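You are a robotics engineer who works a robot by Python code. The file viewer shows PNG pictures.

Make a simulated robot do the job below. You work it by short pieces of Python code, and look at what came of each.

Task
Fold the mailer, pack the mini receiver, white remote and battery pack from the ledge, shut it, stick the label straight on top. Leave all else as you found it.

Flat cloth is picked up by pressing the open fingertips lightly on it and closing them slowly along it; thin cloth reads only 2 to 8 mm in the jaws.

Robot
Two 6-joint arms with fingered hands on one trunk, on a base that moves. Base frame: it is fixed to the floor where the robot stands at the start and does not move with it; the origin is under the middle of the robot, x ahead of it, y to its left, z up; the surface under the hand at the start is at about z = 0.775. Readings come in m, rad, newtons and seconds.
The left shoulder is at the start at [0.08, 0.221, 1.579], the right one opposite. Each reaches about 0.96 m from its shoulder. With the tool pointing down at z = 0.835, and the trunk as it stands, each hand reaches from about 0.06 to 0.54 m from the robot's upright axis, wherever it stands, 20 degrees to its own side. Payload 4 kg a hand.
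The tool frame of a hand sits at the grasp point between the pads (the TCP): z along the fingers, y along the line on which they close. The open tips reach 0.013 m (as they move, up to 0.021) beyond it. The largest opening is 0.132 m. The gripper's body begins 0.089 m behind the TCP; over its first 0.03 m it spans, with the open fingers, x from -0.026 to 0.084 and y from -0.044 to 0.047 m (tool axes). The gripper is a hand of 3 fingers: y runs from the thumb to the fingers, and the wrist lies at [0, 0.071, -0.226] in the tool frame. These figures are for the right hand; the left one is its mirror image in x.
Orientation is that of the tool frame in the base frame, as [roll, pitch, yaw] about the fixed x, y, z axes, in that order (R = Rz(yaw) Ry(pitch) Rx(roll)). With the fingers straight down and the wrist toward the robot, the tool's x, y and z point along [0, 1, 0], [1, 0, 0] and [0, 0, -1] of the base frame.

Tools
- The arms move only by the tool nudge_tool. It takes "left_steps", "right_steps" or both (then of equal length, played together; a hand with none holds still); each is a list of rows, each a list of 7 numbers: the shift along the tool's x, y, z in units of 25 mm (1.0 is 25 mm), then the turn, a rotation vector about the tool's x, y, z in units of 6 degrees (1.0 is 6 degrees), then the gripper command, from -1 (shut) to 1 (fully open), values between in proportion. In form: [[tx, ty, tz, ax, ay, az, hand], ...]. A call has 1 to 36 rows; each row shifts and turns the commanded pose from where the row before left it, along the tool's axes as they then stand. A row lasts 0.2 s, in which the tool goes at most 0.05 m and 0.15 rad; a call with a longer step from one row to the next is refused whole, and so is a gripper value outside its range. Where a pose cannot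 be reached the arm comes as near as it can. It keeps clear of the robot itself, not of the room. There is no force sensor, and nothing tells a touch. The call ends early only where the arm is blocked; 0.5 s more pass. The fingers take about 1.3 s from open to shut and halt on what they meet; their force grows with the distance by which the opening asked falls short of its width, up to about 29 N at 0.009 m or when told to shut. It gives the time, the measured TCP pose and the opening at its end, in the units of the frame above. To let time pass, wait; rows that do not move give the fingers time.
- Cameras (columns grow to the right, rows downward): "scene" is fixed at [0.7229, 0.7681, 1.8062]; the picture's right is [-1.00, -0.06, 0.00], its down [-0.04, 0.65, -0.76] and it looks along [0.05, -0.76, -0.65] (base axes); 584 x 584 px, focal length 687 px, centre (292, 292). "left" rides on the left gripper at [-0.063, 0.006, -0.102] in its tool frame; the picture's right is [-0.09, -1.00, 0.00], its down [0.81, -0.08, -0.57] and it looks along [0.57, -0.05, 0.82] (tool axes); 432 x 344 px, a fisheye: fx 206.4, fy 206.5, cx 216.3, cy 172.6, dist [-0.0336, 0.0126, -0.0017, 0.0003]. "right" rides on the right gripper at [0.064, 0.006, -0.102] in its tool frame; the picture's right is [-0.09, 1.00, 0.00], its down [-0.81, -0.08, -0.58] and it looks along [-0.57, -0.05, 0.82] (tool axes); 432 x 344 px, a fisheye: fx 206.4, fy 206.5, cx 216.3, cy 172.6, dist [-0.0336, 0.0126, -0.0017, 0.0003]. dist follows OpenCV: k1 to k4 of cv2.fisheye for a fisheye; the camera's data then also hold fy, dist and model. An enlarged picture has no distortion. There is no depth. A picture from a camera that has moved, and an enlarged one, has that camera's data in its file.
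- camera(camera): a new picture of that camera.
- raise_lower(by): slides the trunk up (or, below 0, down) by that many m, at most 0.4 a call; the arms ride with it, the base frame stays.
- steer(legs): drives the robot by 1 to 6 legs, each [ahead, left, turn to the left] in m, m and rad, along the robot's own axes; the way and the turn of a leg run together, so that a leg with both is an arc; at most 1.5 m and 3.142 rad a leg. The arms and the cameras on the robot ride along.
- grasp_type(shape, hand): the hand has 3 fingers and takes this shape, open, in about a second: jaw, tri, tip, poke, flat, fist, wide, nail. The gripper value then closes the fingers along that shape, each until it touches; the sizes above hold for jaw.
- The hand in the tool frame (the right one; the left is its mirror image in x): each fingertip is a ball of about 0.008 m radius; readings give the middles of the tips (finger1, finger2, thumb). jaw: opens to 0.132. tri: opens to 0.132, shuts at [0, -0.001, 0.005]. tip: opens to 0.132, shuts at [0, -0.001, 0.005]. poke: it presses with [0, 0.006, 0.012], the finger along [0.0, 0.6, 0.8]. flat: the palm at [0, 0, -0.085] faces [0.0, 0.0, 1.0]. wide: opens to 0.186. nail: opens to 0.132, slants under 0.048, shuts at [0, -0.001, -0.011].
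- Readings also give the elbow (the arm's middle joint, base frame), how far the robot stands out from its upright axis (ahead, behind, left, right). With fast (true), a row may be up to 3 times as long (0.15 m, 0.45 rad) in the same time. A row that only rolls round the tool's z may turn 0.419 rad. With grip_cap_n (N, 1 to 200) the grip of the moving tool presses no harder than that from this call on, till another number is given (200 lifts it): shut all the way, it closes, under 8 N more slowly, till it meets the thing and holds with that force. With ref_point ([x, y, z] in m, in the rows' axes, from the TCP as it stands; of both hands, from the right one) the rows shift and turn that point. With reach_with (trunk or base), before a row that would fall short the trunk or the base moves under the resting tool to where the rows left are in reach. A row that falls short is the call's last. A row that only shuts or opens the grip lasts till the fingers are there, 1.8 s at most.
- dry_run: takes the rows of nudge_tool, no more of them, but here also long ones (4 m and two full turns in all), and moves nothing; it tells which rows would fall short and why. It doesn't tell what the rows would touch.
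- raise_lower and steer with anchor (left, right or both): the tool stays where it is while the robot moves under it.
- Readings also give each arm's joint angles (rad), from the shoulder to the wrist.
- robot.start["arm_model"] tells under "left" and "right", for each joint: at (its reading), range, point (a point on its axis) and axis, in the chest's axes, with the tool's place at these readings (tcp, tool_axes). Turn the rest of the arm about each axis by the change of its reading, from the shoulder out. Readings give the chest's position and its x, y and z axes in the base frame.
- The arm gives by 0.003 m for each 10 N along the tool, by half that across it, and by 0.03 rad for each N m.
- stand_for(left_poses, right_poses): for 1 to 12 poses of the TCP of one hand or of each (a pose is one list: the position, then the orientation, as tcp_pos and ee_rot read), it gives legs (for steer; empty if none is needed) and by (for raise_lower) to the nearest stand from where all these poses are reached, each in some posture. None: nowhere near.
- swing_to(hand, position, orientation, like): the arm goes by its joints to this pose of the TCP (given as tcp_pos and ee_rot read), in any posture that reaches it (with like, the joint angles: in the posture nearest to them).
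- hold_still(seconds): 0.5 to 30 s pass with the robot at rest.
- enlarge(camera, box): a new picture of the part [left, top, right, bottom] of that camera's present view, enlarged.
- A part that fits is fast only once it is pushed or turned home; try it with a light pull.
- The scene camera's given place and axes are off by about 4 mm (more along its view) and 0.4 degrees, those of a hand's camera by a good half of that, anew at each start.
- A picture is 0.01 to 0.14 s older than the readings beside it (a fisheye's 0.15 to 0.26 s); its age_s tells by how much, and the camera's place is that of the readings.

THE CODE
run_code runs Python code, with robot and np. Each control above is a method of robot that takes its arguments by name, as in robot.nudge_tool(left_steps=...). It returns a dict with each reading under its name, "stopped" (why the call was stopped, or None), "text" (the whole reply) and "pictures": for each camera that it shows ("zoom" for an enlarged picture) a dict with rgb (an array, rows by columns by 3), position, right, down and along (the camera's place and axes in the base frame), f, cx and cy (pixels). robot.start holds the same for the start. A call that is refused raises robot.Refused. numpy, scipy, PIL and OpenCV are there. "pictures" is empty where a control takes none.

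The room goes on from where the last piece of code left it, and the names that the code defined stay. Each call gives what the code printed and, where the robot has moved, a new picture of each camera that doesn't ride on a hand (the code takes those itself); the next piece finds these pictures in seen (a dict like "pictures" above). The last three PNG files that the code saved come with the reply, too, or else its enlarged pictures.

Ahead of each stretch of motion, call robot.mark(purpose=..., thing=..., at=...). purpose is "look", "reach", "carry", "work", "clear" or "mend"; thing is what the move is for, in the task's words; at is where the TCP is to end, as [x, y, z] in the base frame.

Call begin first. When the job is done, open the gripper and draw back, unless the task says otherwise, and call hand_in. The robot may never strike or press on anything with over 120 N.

Request:
begin()

```text
The code runs in /workdir/runs/start0.
clock: 0.0
left_tcp_pos: [0.4421, 0.5939, 0.9847]
left_ee_rot: [-3.141, -0.001, 1.57]
left_gripper_width: 0.132
left_shape: jaw
left_fingertips: [[-0.0122, 0.0734, 0.0057], [0.0124, 0.0747, 0.0047], [-0.0002, -0.0751, 0.0035]]
left_joint angles: [0.714, 0.559, 0.0, 0.925, -0.48, -1.998, -0.799]
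left_elbow: [0.2548, 0.3696, 1.2807]
right_tcp_pos: [0.6176, -0.2801, 0.9863]
right_ee_rot: [-3.138, 0.0, 1.571]
right_gripper_width: 0.1316
right_shape: jaw
right_fingertips: [[0.0121, 0.0742, 0.0053], [-0.0121, 0.074, 0.0056], [0.0007, -0.0754, 0.004]]
right_joint angles: [0.099, 0.757, 0.0, 0.572, -0.07, -2.023, -0.106]
right_elbow: [0.3649, -0.248, 1.3332]
trunk travel left (down, up): [-0.831, 0.009]
robot x, y, heading: [0.0014, 0.0009, -0.001]
stands out: [0.747, 0.29, 0.65, 0.323]
chest position: [0.0049, 0.0002, 1.5782]
chest axes: [[1.0, 0.0, -0.0032], [0.0, 1.0, -0.0008], [0.0032, 0.0008, 1.0]]
at 0 s; pictures: scene
```

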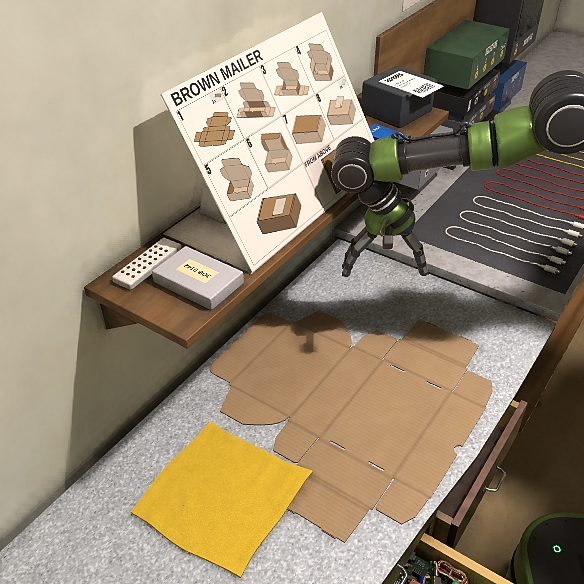

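```python
import numpy as np, json
from PIL import Image
def save(p,name):
    Image.fromarray(p['rgb']).save(name)
print(robot.start.keys())
print(robot.start['text'] if 'text' in robot.start else '')
print(robot.start['arm_model'])
r=robot.enlarge(camera='scene',box=[150,0,380,280]); print(r['text']); save(r['pictures']['zoom'],'z1.png'); print(r['pictures']['zoom']['rgb'].shape)
r=robot.camera(camera='left'); save(r['pictures']['left'],'l.png')
r=robot.camera(camera='right'); save(r['pictures']['right'],'r.png')
print({k:v for k,v in r['pictures']['right'].items() if k!='rgb'})
```

```text
dict_keys(['stopped', 'text', 'clock', 'left_tcp_pos', 'left_ee_rot', 'left_gripper_width', 'left_shape', 'left_fingertips', 'left_joint angles', 'left_elbow', 'right_tcp_pos', 'right_ee_rot', 'right_gripper_width', 'right_shape', 'right_fingertips', 'right_joint angles', 'right_elbow', 'trunk travel left (down, up)', 'robot x, y, heading', 'stands out', 'chest position', 'chest axes', 'pictures', 'arm_model'])
clock: 0.0
left_tcp_pos: [0.4421, 0.5939, 0.9847]
left_ee_rot: [-3.141, -0.001, 1.57]
left_gripper_width: 0.132
left_shape: jaw
left_fingertips: [[-0.0122, 0.0734, 0.0057], [0.0124, 0.0747, 0.0047], [-0.0002, -0.0751, 0.0035]]
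left_joint angles: [0.714, 0.559, 0.0, 0.925, -0.48, -1.998, -0.799]
left_elbow: [0.2548, 0.3696, 1.2807]
right_tcp_pos: [0.6176, -0.2801, 0.9863]
right_ee_rot: [-3.138, 0.0, 1.571]
right_gripper_width: 0.1316
right_shape: jaw
right_fingertips: [[0.0121, 0.0742, 0.0053], [-0.0121, 0.074, 0.0056], [0.0007, -0.0754, 0.004]]
right_joint angles: [0.099, 0.757, 0.0, 0.572, -0.07, -2.023, -0.106]
right_elbow: [0.3649, -0.248, 1.3332]
trunk travel left (down, up): [-0.831, 0.009]
robot x, y, heading: [0.0014, 0.0009, -0.001]
stands out: [0.747, 0.29, 0.65, 0.323]
chest position: [0.0049, 0.0002, 1.5782]
chest axes: [[1.0, 0.0, -0.0032], [0.0, 1.0, -0.0008], [0.0032, 0.0008, 1.0]]
{'left': {'at': [0.71384, 0.55851, 0.0, 0.92468, -0.47979, -1.9991, -0.79988], 'range': [[-1.8675, 1.8675], [-1.15192, 2.16421], [0.0, 0.0], [0.03491, 2.56563], [-2.86234, 2.86234], [-2.00713, 2.00713], [-3.00197, 3.00197]], 'point': [[0.0746, 0.2195, 0.1042], [0.075, 0.2195, 0.0006], [0.1203, 0.2587, -0.0947], [0.2505, 0.371, -0.2966], [0.3305, 0.4402, -0.3437], [0.5057, 0.5919, -0.3633], [0.461, 0.592, -0.4172]], 'axis': [[-0.0032, -0.0008, 1.0], [0.6547, -0.7559, 0.0015], [0.0, 0.0, 0.0], [0.6547, -0.7559, 0.0015], [-0.7532, -0.6523, 0.0845], [0.5518, -0.6966, -0.4586], [0.6385, -0.0009, 0.7696]], 'slides': [False, False, False, False, False, False, False], 'tcp': [0.4362, 0.5922, -0.5893], 'tool_axes': [[0.0003, 1.0, 0.0009], [1.0, -0.0003, 0.0056], [0.0056, 0.0009, -1.0]]}, 'right': {'at': [0.09913, 0.75782, 0.0, 0.57177, -0.07069, -2.02249, -0.10716], 'range': [[-1.8675, 1.8675], [-1.15192, 2.16421], [0.0, 0.0], [0.03491, 2.56563], [-2.86234, 2.86234], [-2.00713, 2.00713], [-3.00197, 3.00197]], 'point': [[0.0746, -0.2222, 0.1038], [0.075, -0.2221, 0.0002], [0.1522, -0.2297, -0.0813], [0.3597, -0.2502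, -0.2452], [0.4566, -0.2598, -0.3079], [0.6815, -0.2821, -0.3627], [0.6368, -0.282, -0.4166]], 'axis': [[0.0032, 0.0008, -1.0], [-0.099, -0.9951, -0.0011], [0.0, 0.0, 0.0], [-0.099, -0.9951, -0.0011], [0.967, -0.096, -0.2358], [-0.0823, -0.9943, 0.0674], [-0.6389, 0.0007, -0.7693]], 'slides': [False, False, False, False, False, False, False], 'tcp': [0.6119, -0.2819, -0.5887], 'tool_axes': [[0.0, 1.0, 0.0009], [1.0, 0.0, 0.0051], [0.0051, 0.0009, -1.0]]}}
2.09 times; it has an f, cx and cy of its own
(584, 584, 3)
{'position': array([ 0.6243, -0.2171,  1.0874]), 'right': array([ 0.9958, -0.0912, -0.0019]), 'down': array([-0.0736, -0.8149,  0.5749]), 'along': array([-0.0539, -0.5724, -0.8182]), 'f': 206.4, 'cx': 216.3, 'cy': 172.6, 'fy': 206.5, 'dist': array([-0.0336,  0.0126, -0.0017,  0.0003]), 'model': 'fisheye', 'age_s': 0.211}
at 0 s; pictures: z1.png, l.png, r.png
```

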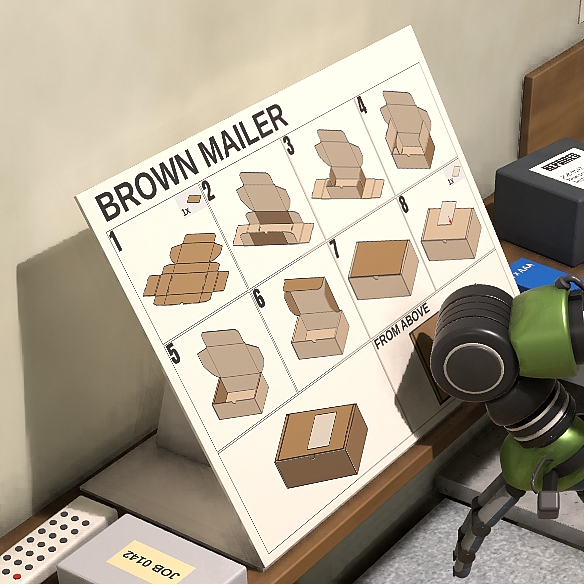

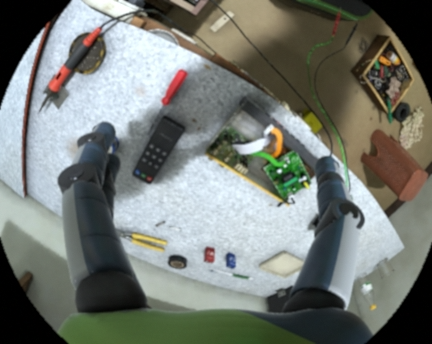

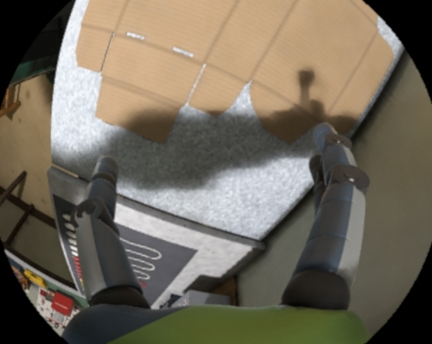

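```python
def zoom(box,name=None,cam='scene'):
    r=robot.enlarge(camera=cam,box=box); p=r['pictures']['zoom']
    if name: save(p,name)
    return p
zoom([185,70,285,170],'z1.png')
zoom([262,30,362,130],'z2.png')
zoom([210,110,310,210],'z3.png')
```

```text
at 0 s; pictures: z1.png, z2.png, z3.png
```

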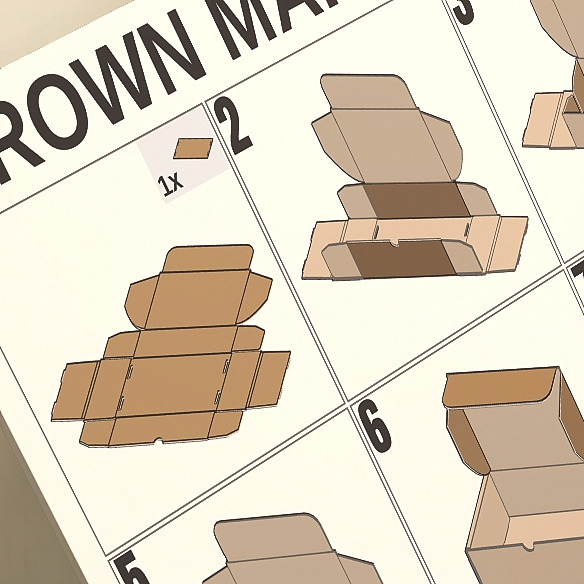

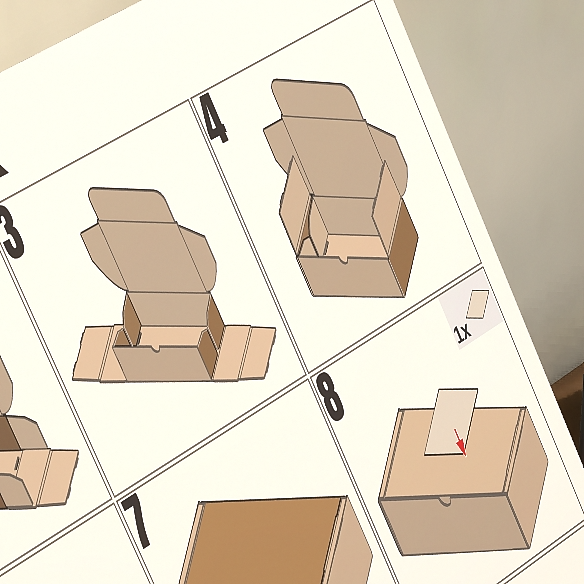

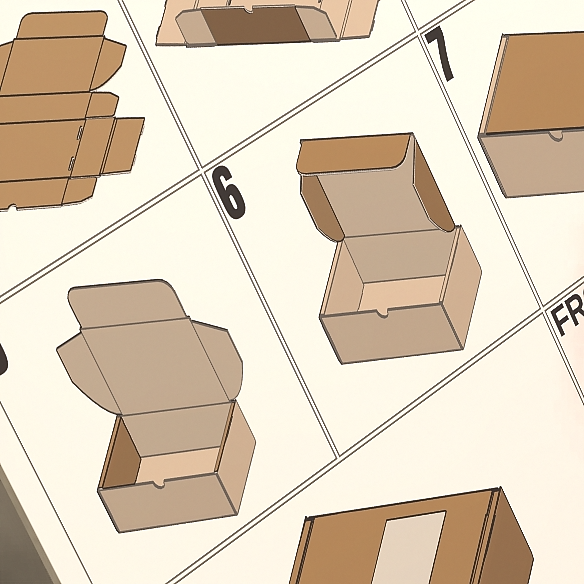

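```python
zoom([280,70,380,170],'z1.png')
zoom([240,150,350,260],'z2.png')
zoom([340,50,460,170],'z3.png')
```

```text
at 0 s; pictures: z1.png, z2.png, z3.png
```

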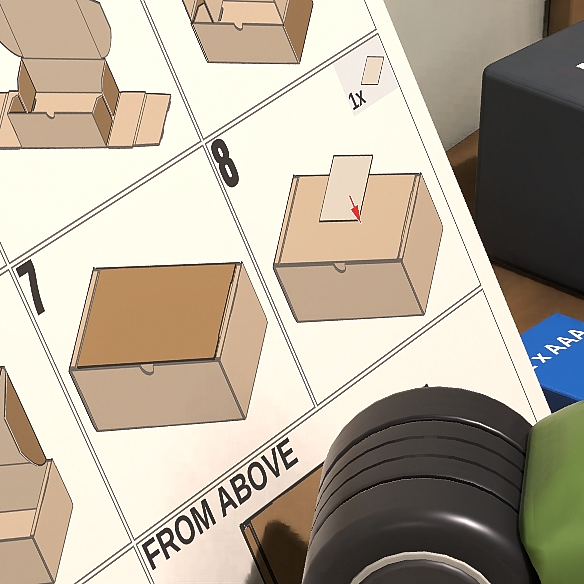

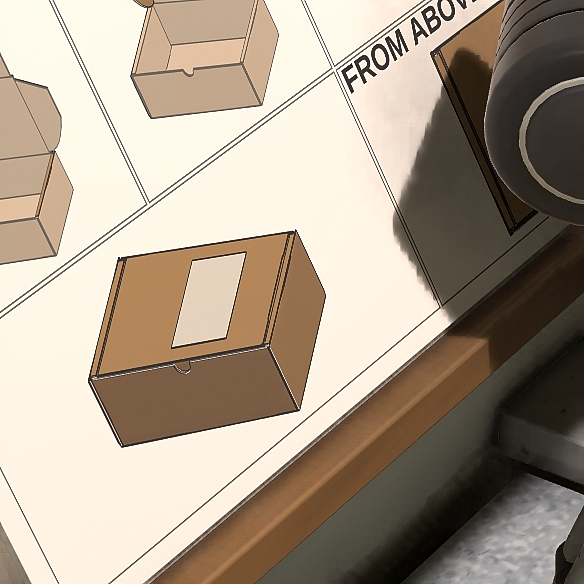

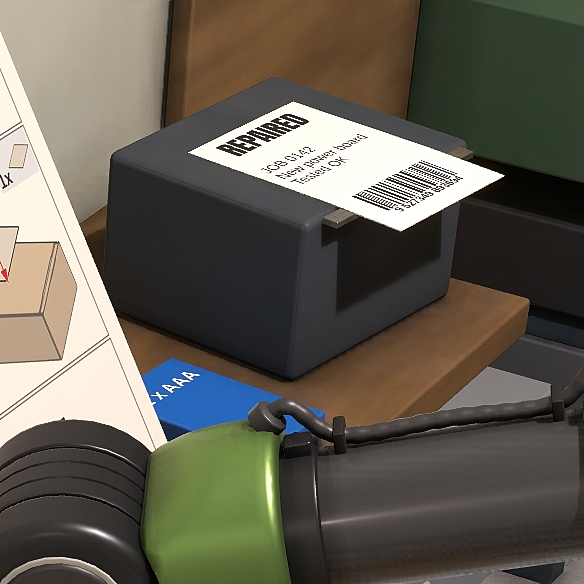

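```python
zoom([80,190,260,370],'z1.png')
zoom([195,270,505,580],'z2.png')
zoom([300,100,440,240],'z3.png')
```

```text
at 0 s; pictures: z1.png, z2.png, z3.png
```

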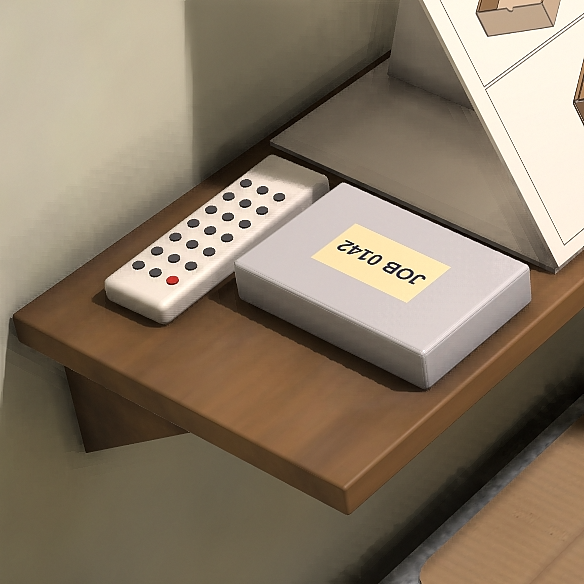

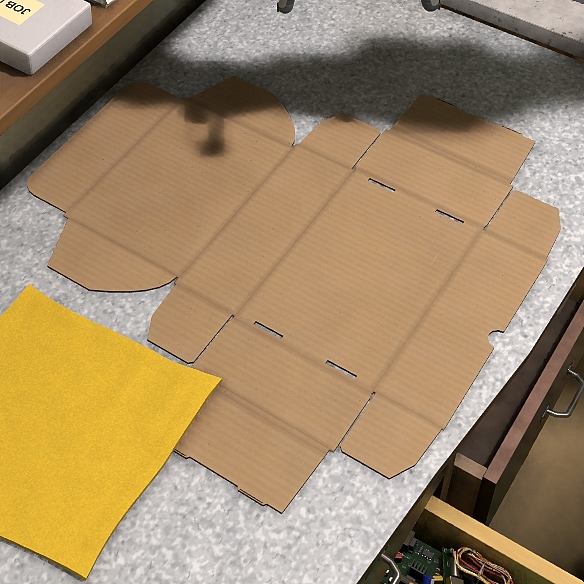

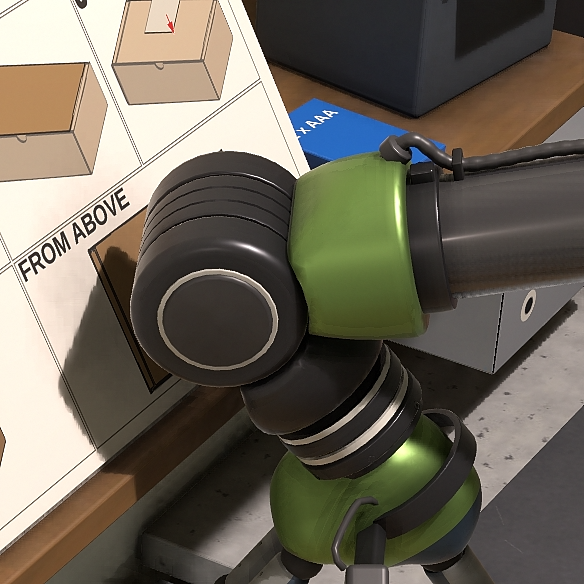

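```python
import cv2
from scipy.spatial.transform import Rotation as Rot
from PIL import ImageDraw
np.set_printoptions(precision=4,suppress=True,linewidth=160)
def ray(p,u,v):
    x=(u-p['cx'])/p['f']; y=(v-p['cy'])/p.get('fy',p['f'])
    if p.get('model')=='fisheye':
        td=np.hypot(x,y); k=p['dist']; t=td
        for _ in range(20):
            f=t*(1+k[0]*t**2+k[1]*t**4+k[2]*t**6+k[3]*t**8)-td
            df=1+3*k[0]*t**2+5*k[1]*t**4+7*k[2]*t**6+9*k[3]*t**8
            t-=f/df
        s=np.sin(t)/max(td,1e-9); d=np.array([x*s,y*s,np.cos(t)])
    else: d=np.array([x,y,1.0])
    d=d[0]*np.array(p['right'])+d[1]*np.array(p['down'])+d[2]*np.array(p['along'])
    return d/np.linalg.norm(d)
def back(p,u,v,z):
    d=ray(p,u,v); o=np.array(p['position']); return o+d*(z-o[2])/d[2]
def proj(p,P):
    P=np.asarray(P,float); q=P-np.array(p['position'])
    X=q@np.array(p['right']);Y=q@np.array(p['down']);Z=q@np.array(p['along'])
    if p.get('model')=='fisheye':
        r=np.hypot(X,Y); t=np.arctan2(r,Z); k=p['dist']
        td=t*(1+k[0]*t**2+k[1]*t**4+k[2]*t**6+k[3]*t**8); s=td/np.maximum(r,1e-9)
        return np.stack([p['cx']+p['f']*X*s,p['cy']+p.get('fy',p['f'])*Y*s],-1)
    return np.stack([p['cx']+p['f']*X/Z,p['cy']+p.get('fy',p['f'])*Y/Z],-1)
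def tri(obs):
    A=np.zeros((3,3));b=np.zeros(3)
    for p,u,v in obs:
        d=ray(p,u,v);M=np.eye(3)-np.outer(d,d);A+=M;b+=M@np.array(p['position'])
    X=np.linalg.solve(A,b)
    res=[np.linalg.norm(np.cross(X-np.array(p['position']),ray(p,u,v))) for p,u,v in obs]
    return X,np.array(res)
def ortho(ps,x0,x1,y0,y1,z,res=0.001,name=None,grid=0.05):
    # image: up = +x, left = +y
    if isinstance(ps,dict): ps=[ps]
    xs=np.arange(x1,x0,-res); ys=np.arange(y1,y0,-res)
    X,Y=np.meshgrid(xs,ys,indexing='ij'); P=np.stack([X,Y,np.full_like(X,z)],-1)
    out=np.zeros(X.shape+(3,),np.uint8)
    for p in ps:
        uv=proj(p,P).astype(np.float32); h,w=p['rgb'].shape[:2]
        im=cv2.remap(p['rgb'],uv[...,0]-0.5,uv[...,1]-0.5,cv2.INTER_CUBIC)
        m=(uv[...,0]>2)&(uv[...,0]<w-2)&(uv[...,1]>2)&(uv[...,1]<h-2)
        out[m]=im[m]
    I=Image.fromarray(out)
    if grid:
        d=ImageDraw.Draw(I,'RGBA')
        for x in np.arange(np.ceil(x0/grid)*grid,x1,grid):
            r=(x1-x)/res; d.line([(0,r),(I.width,r)],fill=(0,0,255,50)); d.text((2,r),'%.2f'%x,fill=(255,0,0,255))
        for y in np.arange(np.ceil(y0/grid)*grid,y1,grid):
            c=(y1-y)/res; d.line([(c,0),(c,I.height)],fill=(0,0,255,50)); d.text((c+2,2),'%.2f'%y,fill=(255,0,0,255))
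    if name: I.save(name)
    return out
S0=robot.camera(camera='scene')['pictures']['scene']
R0=robot.camera(camera='right')['pictures']['right']
L0=robot.camera(camera='left')['pictures']['left']
print({k:v for k,v in S0.items() if k!='rgb'})
def tiles(u0,v0,u1,v1,s=146):
    out=[]
    for u in range(u0,u1,s-6):
        for v in range(v0,v1,s-6):
            uu=min(u,584-s);vv=min(v,584-s)
            out.append(zoom([uu,vv,uu+s,vv+s]))
    return out
T0=tiles(110,260,540,584)
ortho([S0]+T0,0.25,1.05,-0.55,0.45,0.775,0.001,'o1.png')
ortho([R0],0.25,1.05,-0.55,0.45,0.775,0.001,'o2.png')
ortho([L0],0.1,1.05,0.0,1.0,0.775,0.001,'o3.png');
```

```text
{'position': array([0.7229, 0.7681, 1.8062]), 'right': array([-0.998 , -0.0634,  0.    ]), 'down': array([-0.0412,  0.6484, -0.7602]), 'along': array([ 0.0482, -0.7587, -0.6497]), 'f': 687.3, 'cx': 292.0, 'cy': 292.0, 'age_s': 0.029}
at 0 s; pictures: o1.png, o2.png, o3.png
```

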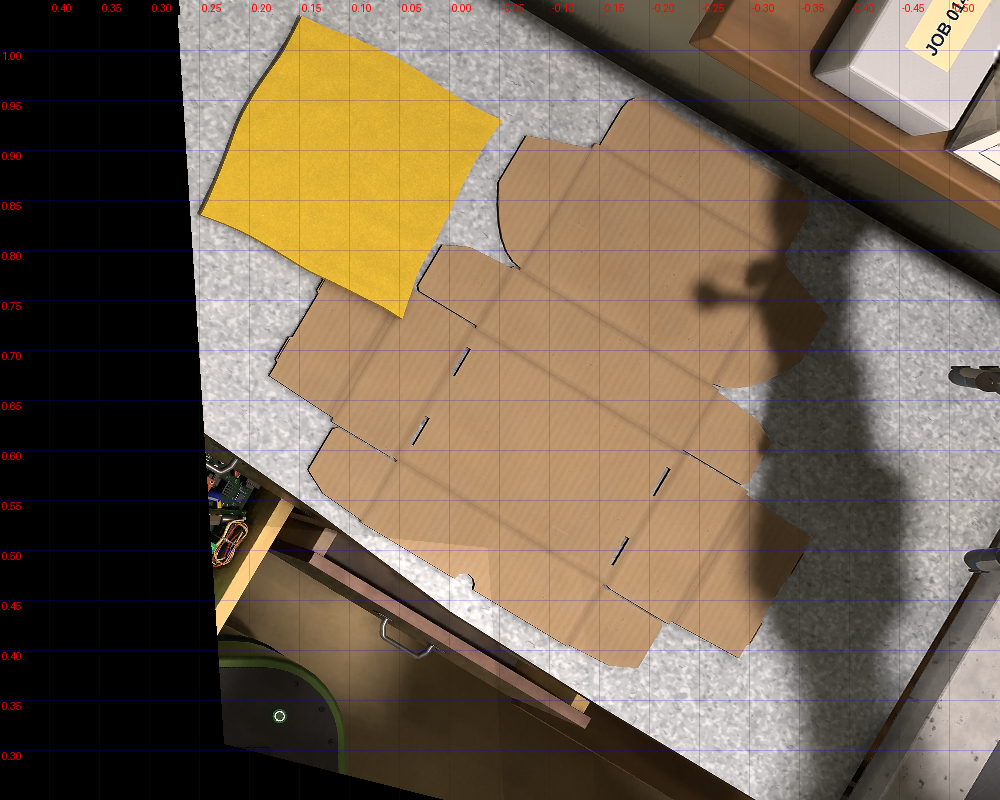

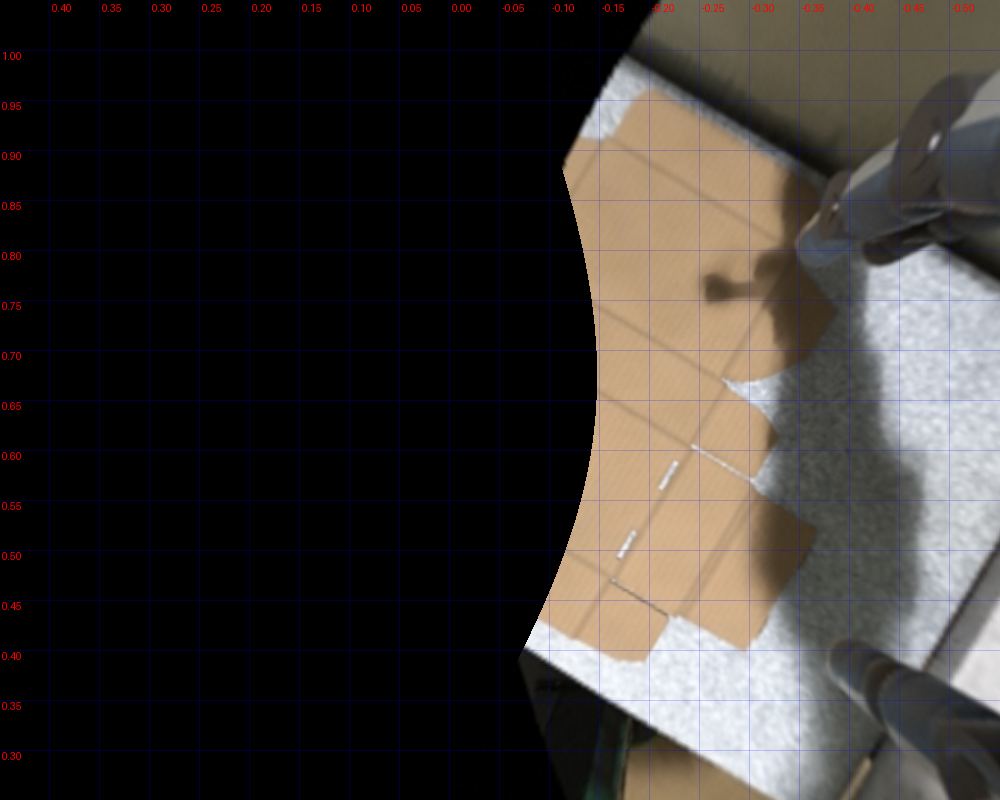

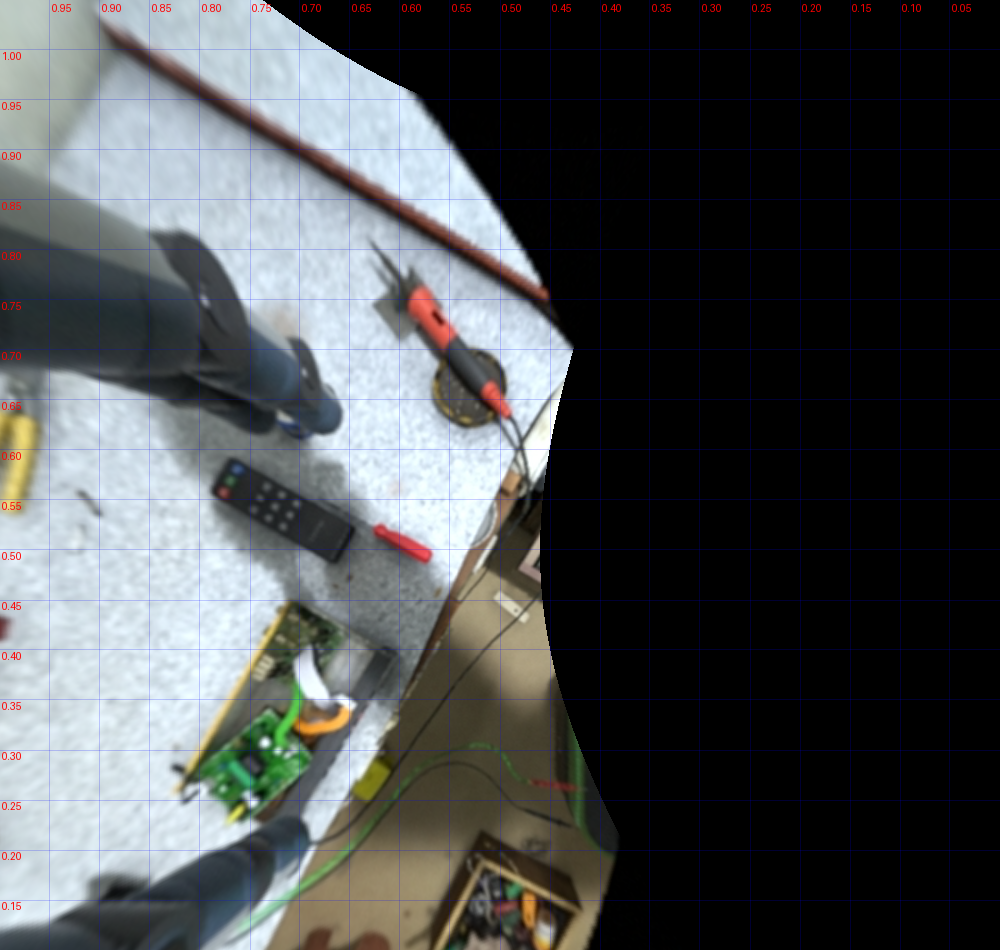

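```python
def frame(o,ang):
    c,s=np.cos(ang),np.sin(ang); T=np.eye(4); T[:3,:3]=[[c,-s,0],[s,c,0],[0,0,1]]; T[:2,3]=o; return T
def tf(T,P): return np.asarray(P,float)@T[:3,:3].T+T[:3,3]
def orthoF(ps,F,x0,x1,y0,y1,z,res=0.001,name=None,grid=0.05,marks=None):
    if isinstance(ps,dict): ps=[ps]
    xs=x1-(np.arange(int(round((x1-x0)/res)))+0.5)*res; ys=y1-(np.arange(int(round((y1-y0)/res)))+0.5)*res
    X,Y=np.meshgrid(xs,ys,indexing='ij'); P=tf(F,np.stack([X,Y,np.full_like(X,z)],-1))
    out=np.zeros(X.shape+(3,),np.uint8)
    for p in ps:
        uv=proj(p,P).astype(np.float32); h,w=p['rgb'].shape[:2]
        im=cv2.remap(p['rgb'],uv[...,0]-0.5,uv[...,1]-0.5,cv2.INTER_CUBIC)
        m=(uv[...,0]>2)&(uv[...,0]<w-2)&(uv[...,1]>2)&(uv[...,1]<h-2)
        out[m]=im[m]
    I=Image.fromarray(out)
    d=ImageDraw.Draw(I,'RGBA')
    if grid:
        for x in np.arange(np.ceil(x0/grid-1e-6)*grid,x1,grid):
            r=(x1-x)/res; d.line([(0,r),(I.width,r)],fill=(0,0,255,40)); d.text((2,r),'%.2f'%x,fill=(255,0,0,255))
        for y in np.arange(np.ceil(y0/grid-1e-6)*grid,y1,grid):
            c=(y1-y)/res; d.line([(c,0),(c,I.height)],fill=(0,0,255,40)); d.text((c+2,2),'%.2f'%y,fill=(255,0,0,255))
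    if marks is not None:
        for poly in marks:
            d.line([((y1-q[1])/res,(x1-q[0])/res) for q in poly],fill=(0,255,0,200))
    if name: I.save(name)
    return out
F0=frame([0.594,-0.090],np.radians(-31))
orthoF([S0]+T0,F0,-0.25,0.42,-0.36,0.36,0.777,0.0006,'o1.png')
orthoF([R0],F0,-0.25,0.42,-0.36,0.36,0.777,0.0006,'o2.png')
orthoF([S0],F0,-0.7,0.5,-1.2,0.7,0.775,0.0016,'o3.png',grid=0.1);
```

```text
at 0 s; pictures: o1.png, o2.png, o3.png
```

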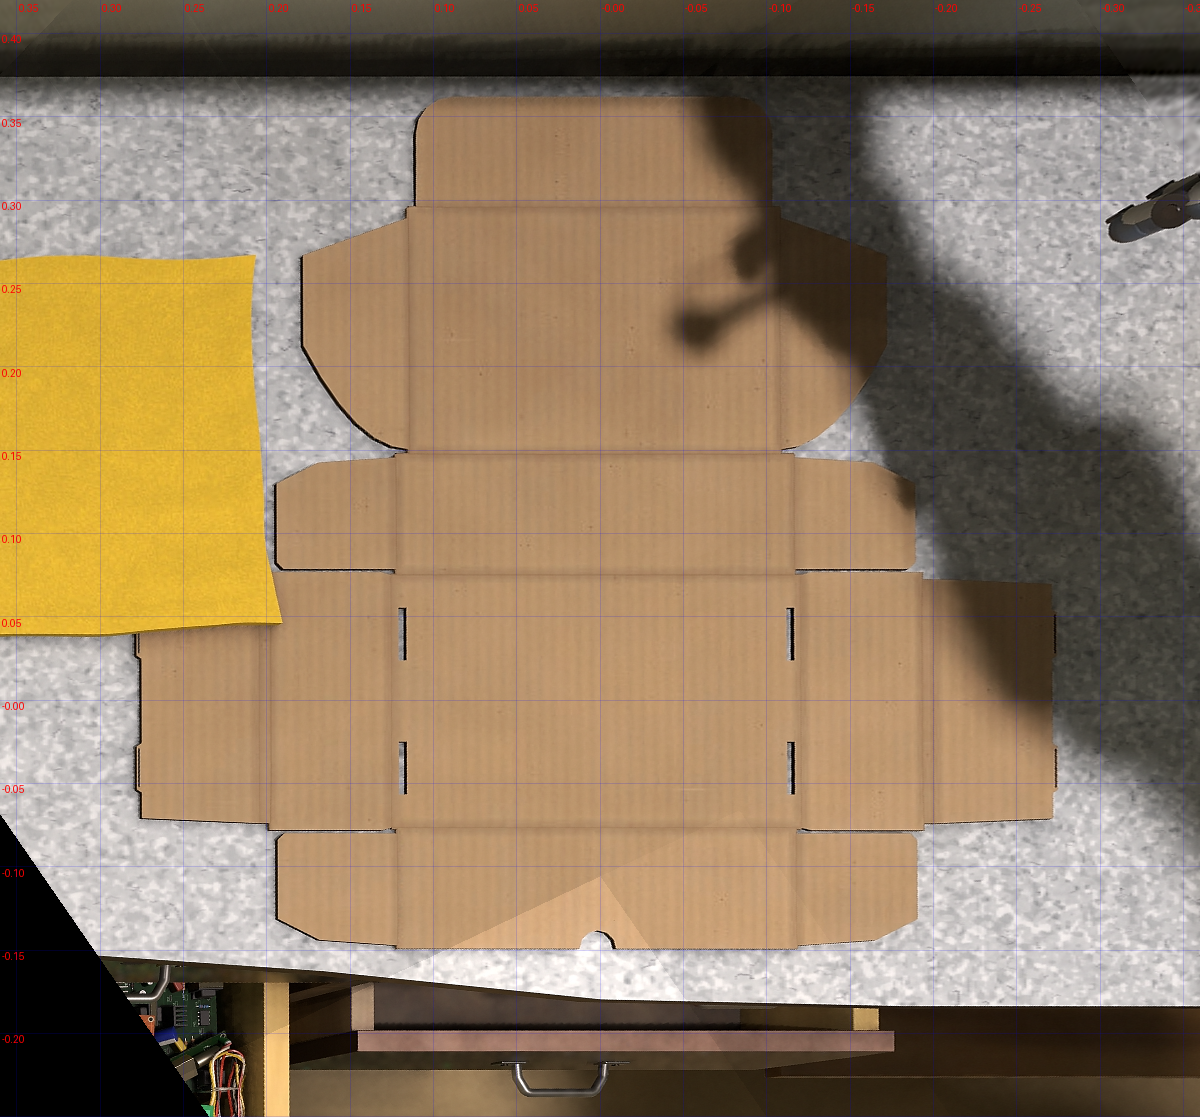

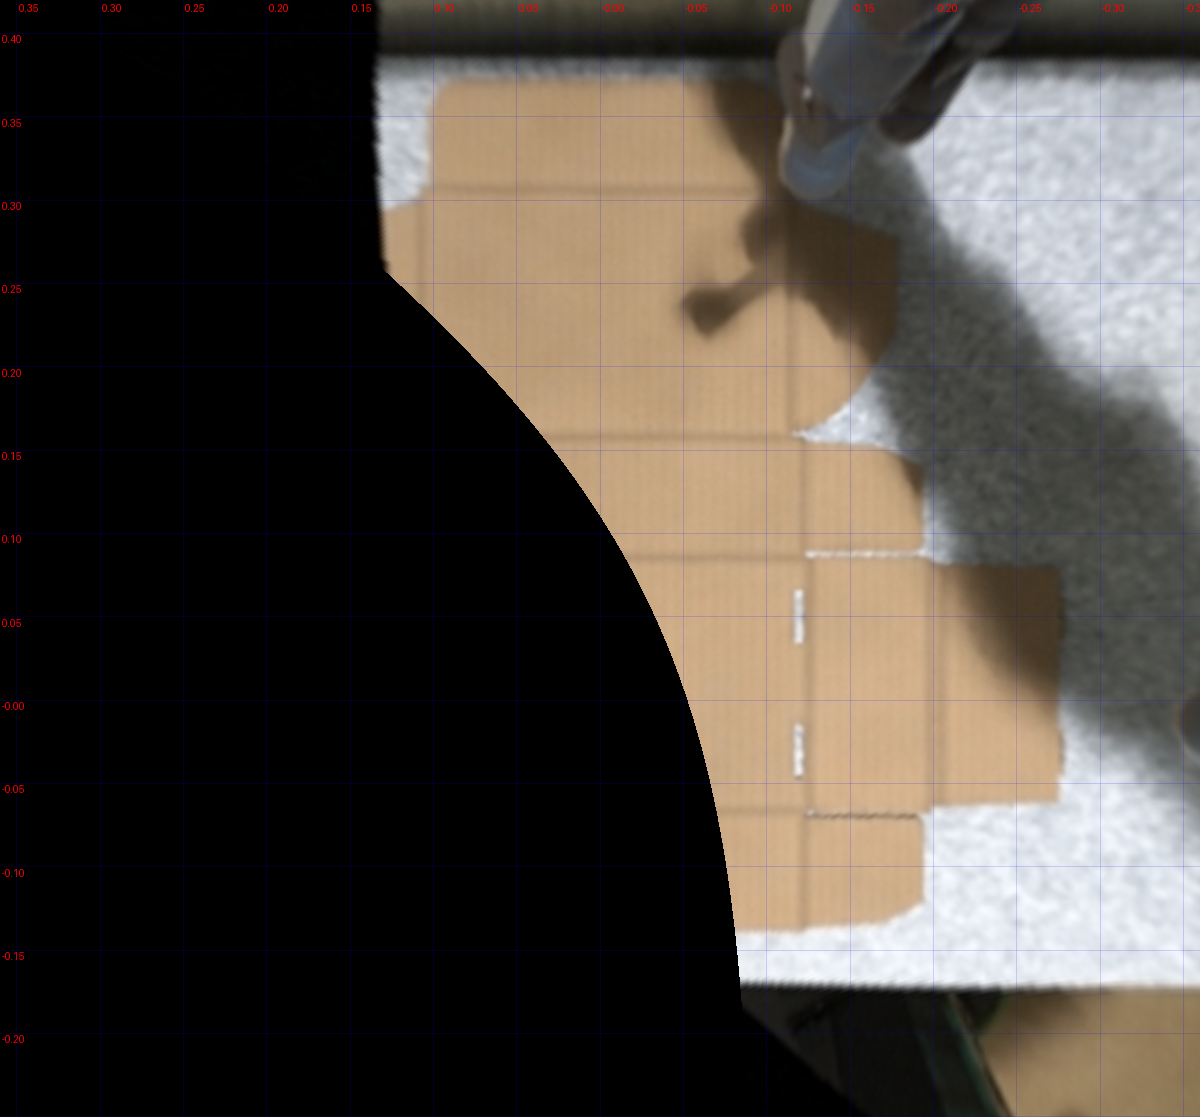

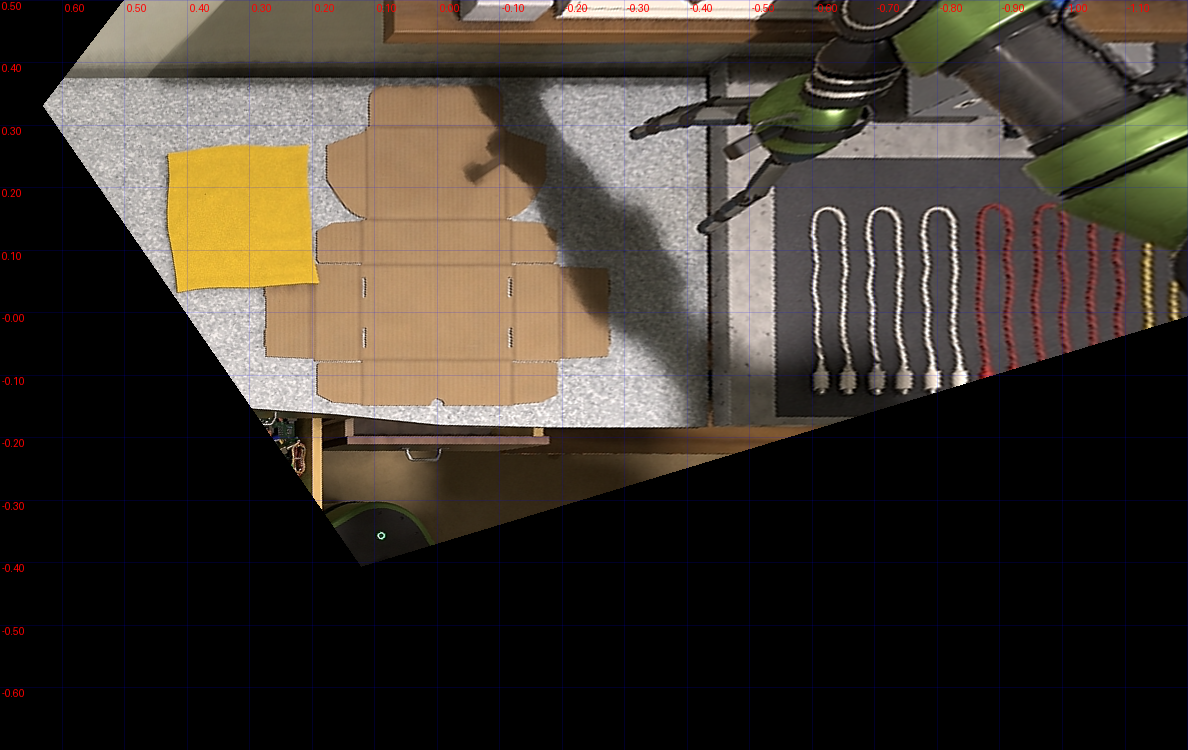

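```python
def Rof(rpy): return Rot.from_euler('xyz',rpy).as_matrix()
def Tof(r,h):
    T=np.eye(4);T[:3,:3]=Rof(r[h+'_ee_rot']);T[:3,3]=r[h+'_tcp_pos'];return T
st=robot.start
TR=Tof(st,'right')
p=zoom([325,175,445,295])
I=Image.fromarray(p['rgb']).resize((1168,1168),Image.BICUBIC);d=ImageDraw.Draw(I)
for t in st['right_fingertips']:
    P=tf(TR,t);u,v=proj(p,P)*2;rr=0.008*p['f']/np.linalg.norm(P-p['position'])*2
    d.ellipse([u-rr,v-rr,u+rr,v+rr],outline=(255,0,0)); print(P,u/2,v/2)
for t in [[0,0,-0.085],[0,0.071,-0.226],[0.064,0.006,-0.102],[0,0,0]]:
    u,v=proj(p,tf(TR,t))*2; d.ellipse([u-3,v-3,u+3,v+3],outline=(255,255,0))
I.save('z1.png')
zoom([400,390,584,574],'z2.png')
zoom([260,440,360,540],'z3.png');
```

```text
[ 0.6918 -0.268   0.9807] 84.41042758811466 460.51494881042345
[ 0.6916 -0.2922  0.9804] 85.33865507639297 423.4233362316274
[ 0.5422 -0.2794  0.9826] 464.19886609291893 453.8396304854781
at 0 s; pictures: z1.png, z2.png, z3.png
```

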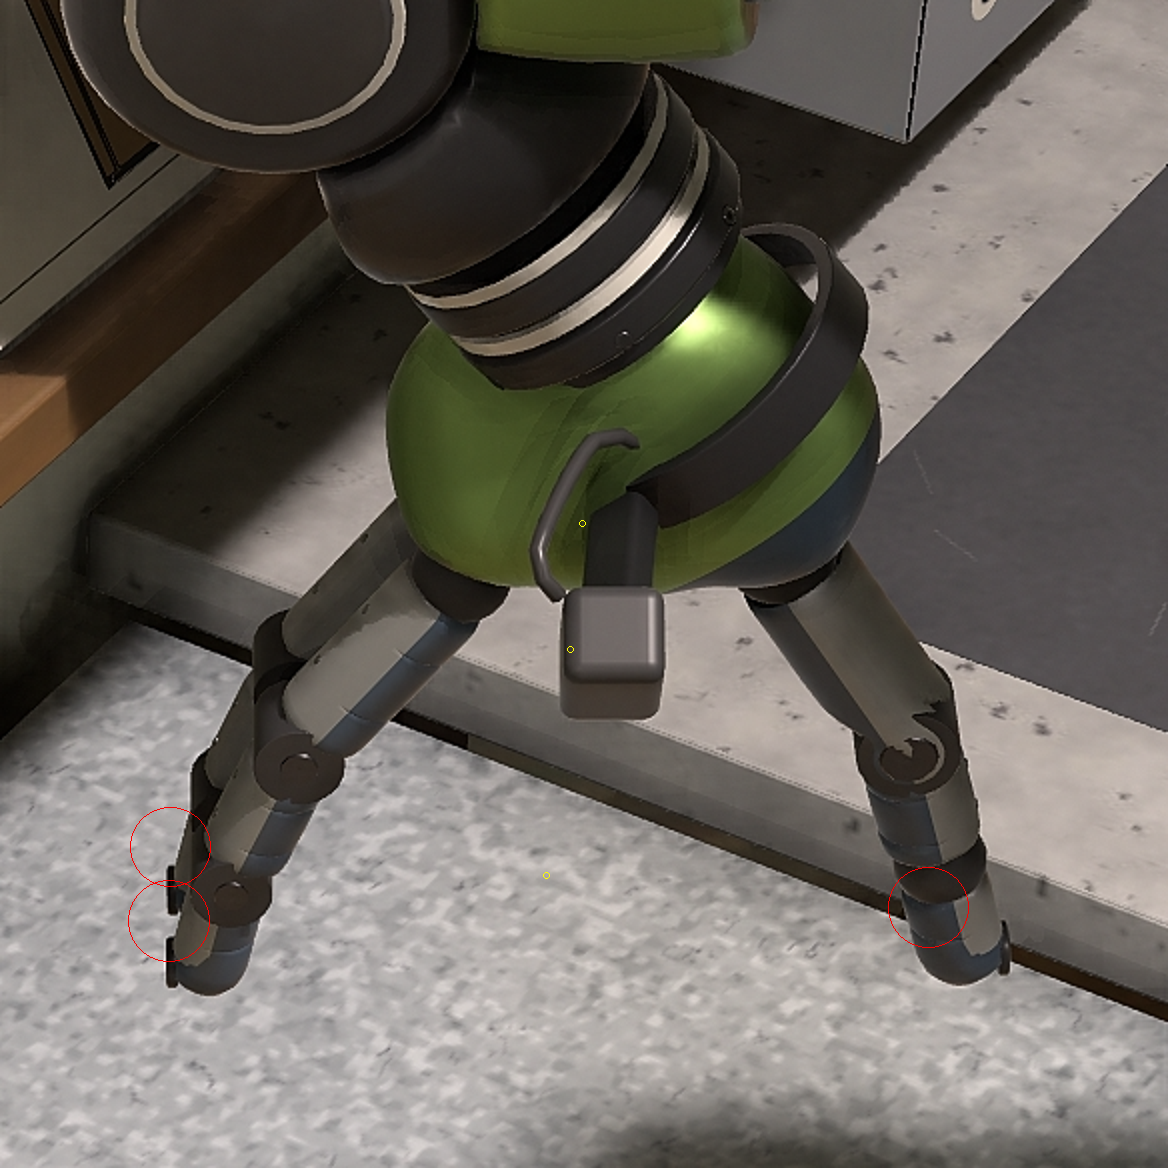

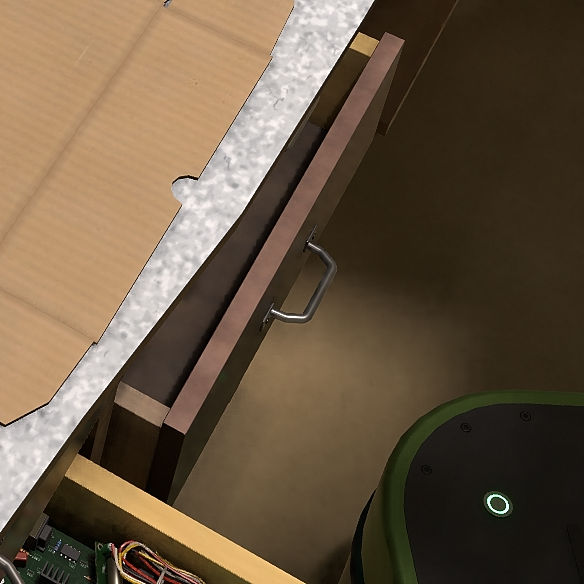

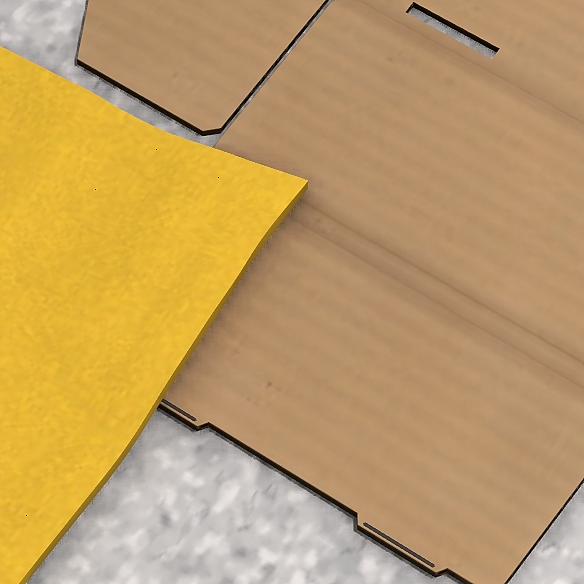

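```python
lib=r'''
import numpy as np
from scipy.spatial.transform import Rotation as Rot
from scipy.optimize import least_squares
'''
from scipy.optimize import least_squares
AM=robot.start['arm_model']
def rodr(a,t):
    K=np.array([[0,-a[2],a[1]],[a[2],0,-a[0]],[-a[1],a[0],0]]);return np.eye(3)+np.sin(t)*K+(1-np.cos(t))*K@K
ARM={}
for h in AM:
    m=AM[h]; ax=[np.array(a)/(np.linalg.norm(a) or 1) for a in m['axis']]
    T=np.eye(4);U,_,V=np.linalg.svd(np.array(m['tool_axes']).T);T[:3,:3]=U@V;T[:3,3]=m['tcp']
    ARM[h]=dict(at=np.array(m['at']),ax=ax,pt=np.array(m['point']),T=T,rng=np.array(m['range']))
def fk(h,q,full=False):
    A=ARM[h];T=np.eye(4);pts=[];axs=[]
    for i in range(7):
        pts.append(tf(T,A['pt'][i]));axs.append(T[:3,:3]@A['ax'][i])
        if i==2: continue
        R=rodr(A['ax'][i],q[i]-A['at'][i]);J=np.eye(4);J[:3,:3]=R;J[:3,3]=A['pt'][i]-R@A['pt'][i];T=T@J
    T=T@A['T']
    return (T,np.array(pts),np.array(axs)) if full else T
IDX=[0,1,3,4,5,6]
def ik(h,Tc,q0,it=60):
    q=np.array(q0,float);rng=ARM[h]['rng']
    for _ in range(it):
        T,pts,axs=fk(h,q,True)
        e=np.r_[Tc[:3,3]-T[:3,3],0.2*Rot.from_matrix(Tc[:3,:3]@T[:3,:3].T).as_rotvec()]
        if np.linalg.norm(e)<2e-5:break
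        J=np.array([np.r_[np.cross(axs[i],T[:3,3]-pts[i]),0.2*axs[i]] for i in IDX]).T
        dq=J.T@np.linalg.solve(J@J.T+1e-4*np.eye(6),e);s=np.abs(dq).max()
        if s>0.3:dq*=0.3/s
        q[IDX]+=dq;q=np.clip(q,rng[:,0],rng[:,1])
    return q,np.linalg.norm(e)
def chestT(r):
    T=np.eye(4);U,_,V=np.linalg.svd(np.array(r['chest axes']).T);T[:3,:3]=U@V;T[:3,3]=r['chest position'];return T
inv=np.linalg.inv
for h in ['left','right']:
    T=chestT(st)@fk(h,st[h+'_joint angles']);print(h,T[:3,3],st[h+'_tcp_pos'])
    T,pts,axs=fk(h,np.zeros(7),True);print(pts,axs,T)
    T,pts,axs=fk(h,st[h+'_joint angles'],True);print('wrist in tool',tf(inv(T),pts[5]),'flange axis',T[:3,:3].T@axs[6],np.linalg.norm(pts[3]-pts[1]),np.linalg.norm(pts[5]-pts[3]))
```

```text
left [0.4396 0.5925 0.9873] [0.4421, 0.5939, 0.9847]
[[ 0.0746  0.2195  0.1042]
 [ 0.0749  0.2195  0.0006]
 [ 0.0753  0.2197 -0.112 ]
 [ 0.1141  0.2198 -0.3743]
 [ 0.0765  0.2199 -0.4838]
 [ 0.0773  0.2201 -0.7164]
 [ 0.0776  0.2202 -0.7864]] [[-0.0032 -0.0008  1.    ]
 [-0.0001 -1.     -0.0008]
 [ 0.      0.      0.    ]
 [-0.0001 -1.     -0.0008]
 [-0.0033 -0.0009  1.    ]
 [-0.     -1.     -0.0008]
 [-0.0033 -0.0009  1.    ]] [[-0.      0.7639  0.6453  0.1689]
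 [ 1.     -0.0005  0.0007  0.2204]
 [ 0.0008  0.6453 -0.7639 -0.9344]
 [ 0.      0.      0.      1.    ]]
wrist in tool [-0.0001  0.0708 -0.2256] flange axis [-0.      0.6428 -0.766 ] 0.3769354586663345 0.3440533975448499
right [ 0.6144 -0.282   0.9874] [0.6176, -0.2801, 0.9863]
[[ 0.0746 -0.2222  0.1038]
 [ 0.075  -0.2221  0.0002]
 [ 0.0753 -0.222  -0.1123]
 [ 0.1142 -0.2218 -0.3747]
 [ 0.0765 -0.2218 -0.4842]
 [ 0.0773 -0.2216 -0.7168]
 [ 0.0776 -0.2215 -0.7868]] [[ 0.0032  0.0008 -1.    ]
 [-0.     -1.     -0.0008]
 [ 0.      0.      0.    ]
 [-0.     -1.     -0.0008]
 [ 0.0032  0.0007 -1.    ]
 [-0.0002 -1.     -0.0007]
 [ 0.0032  0.0007 -1.    ]] [[ 0.0002  0.7639  0.6453  0.1689]
 [ 1.     -0.0006  0.0004 -0.2215]
 [ 0.0007  0.6453 -0.7639 -0.9348]
 [ 0.      0.      0.      1.    ]]
wrist in tool [ 0.      0.0708 -0.2256] flange axis [ 0.     -0.6428  0.766 ] 0.3769149240876514 0.34406263758435507
at 0 s; pictures: none, as the robot has not moved
```

```python
CAL={'scene':np.zeros(6),'left':np.zeros(6),'right':np.zeros(6)}
def corr(p,c):
    q=dict(p);B=np.array([p['right'],p['down'],p['along']]).T
    U,_,V=np.linalg.svd(B);B=U@V
    q['position']=np.array(p['position'])+B@c[:3];B2=B@Rot.from_rotvec(c[3:]).as_matrix()
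    q['right'],q['down'],q['along']=B2.T;return q
pz=p
tipobs=[(pz,tf(TR,[0.012,0.074,0.005]),(212/2,957/2)),(pz,tf(TR,[0,-0.075,0.004]),(961/2,945/2))]
feat=[((0.0396,-0.1143),(0.0501,-0.1191)),((-0.0408,-0.1146),(-0.030,-0.1191)),((0.150,-0.110),(0.159,-0.116)),((-0.0708,-0.2718),(-0.061,-0.2754))]
fo=[(proj(S0,tf(F0,[*a,0.777])),proj(R0,tf(F0,[*b,0.777]))) for a,b in feat]
def resid(x):
    cs,cr,z=x[:6],x[6:12],x[12]
    r=list(cs[:3]/[0.003,0.003,0.006])+list(cs[3:]/0.005)+list(cr[:3]/0.002)+list(cr[3:]/0.003)+[(z-0.777)/0.003]
    for p_,P,uv in tipobs: r+=list((proj(corr(p_,cs),P)-uv)/2.5)
    for a,b in fo: r+=list((back(corr(S0,cs),*a,z)-back(corr(R0,cr),*b,z))[:2]/0.0015)
    return np.array(r)
s=least_squares(resid,np.r_[np.zeros(12),0.777],x_scale=0.003);print(s.x,resid(s.x))
CAL['scene']=s.x[:6];CAL['right']=s.x[6:12]
def C(p,cam='scene'): return corr(p,CAL[cam])
Sc=C(S0)
def toF(F,P): return tf(inv(F),P)
def uvF0(x,y): return proj(S0,tf(F0,[x,y,0.777]))
for nm,q in dict(slotRB=(0.0396,-0.1143),slotRF=(-0.0408,-0.1146),slotLB=(0.0396,0.1185),slotLF=(-0.0408,0.1185),wall=(0.3745,0.2),wall2=(0.3745,-0.3)).items():
    P=back(Sc,*uvF0(*q),0.777);print(nm,P,toF(F0,P))
def hitplane(p,u,v,F,axis,val):
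    o=toF(F,p['position']);d=F[:3,:3].T@ray(p,u,v);return o+d*(val-o[axis])/d[axis]
def zuv(box,u,v): s=(box[2]-box[0])/584; return box[0]+u*s,box[1]+v*s
b=[80,190,260,370]
print('ledge back corner',hitplane(Sc,*zuv(b,14,316),F0,0,0.384),hitplane(Sc,*zuv(b,270,143),F0,0,0.384))
```

```text
[-0.0018 -0.0016 -0.0011  0.0044 -0.0043  0.0008  0.0013  0.0015 -0.0007 -0.0007  0.0012 -0.0007  0.7764] [-0.5837 -0.5491 -0.1876  0.8744 -0.8616  0.1542  0.6637  0.7667 -0.3717 -0.235   0.4072 -0.2324 -0.1845 -0.9714 -0.0042  0.4857 -0.5736 -0.1856  0.1205
 -0.4316  0.2302  1.0787  0.0348  0.0069 -0.7398]
slotRB [ 0.5765 -0.2184  0.777 ] [ 0.0512 -0.1191  0.777 ]
slotRF [ 0.5071 -0.1769  0.777 ] [-0.0298 -0.1192  0.777 ]
slotLB [ 0.6965 -0.0172  0.777 ] [0.0504 0.1152 0.777 ]
slotLF [0.6272 0.0245 0.777 ] [-0.0306  0.1153  0.777 ]
wall [ 1.028  -0.1208  0.777 ] [0.3878 0.1971 0.777 ]
wall2 [ 0.77  -0.554  0.777] [ 0.3898 -0.3071  0.777 ]
ledge back corner [0.384  0.3289 1.1437] [0.384  0.1562 1.1408]
at 0 s; pictures: none, as the robot has not moved
```

```python
TL=[C(t) for t in tiles(70,0,480,370,146)]
F1=frame(tf(F0,[0.0105,-0.002,0])[:2],np.radians(-31.1))
orthoF([Sc]+TL,F1,0.05,0.5,-0.75,0.4,1.142,0.001,'o1.png')
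zoom([100,225,250,330],'z2.png');
```

```text
at 0 s; pictures: o1.png, z2.png
```

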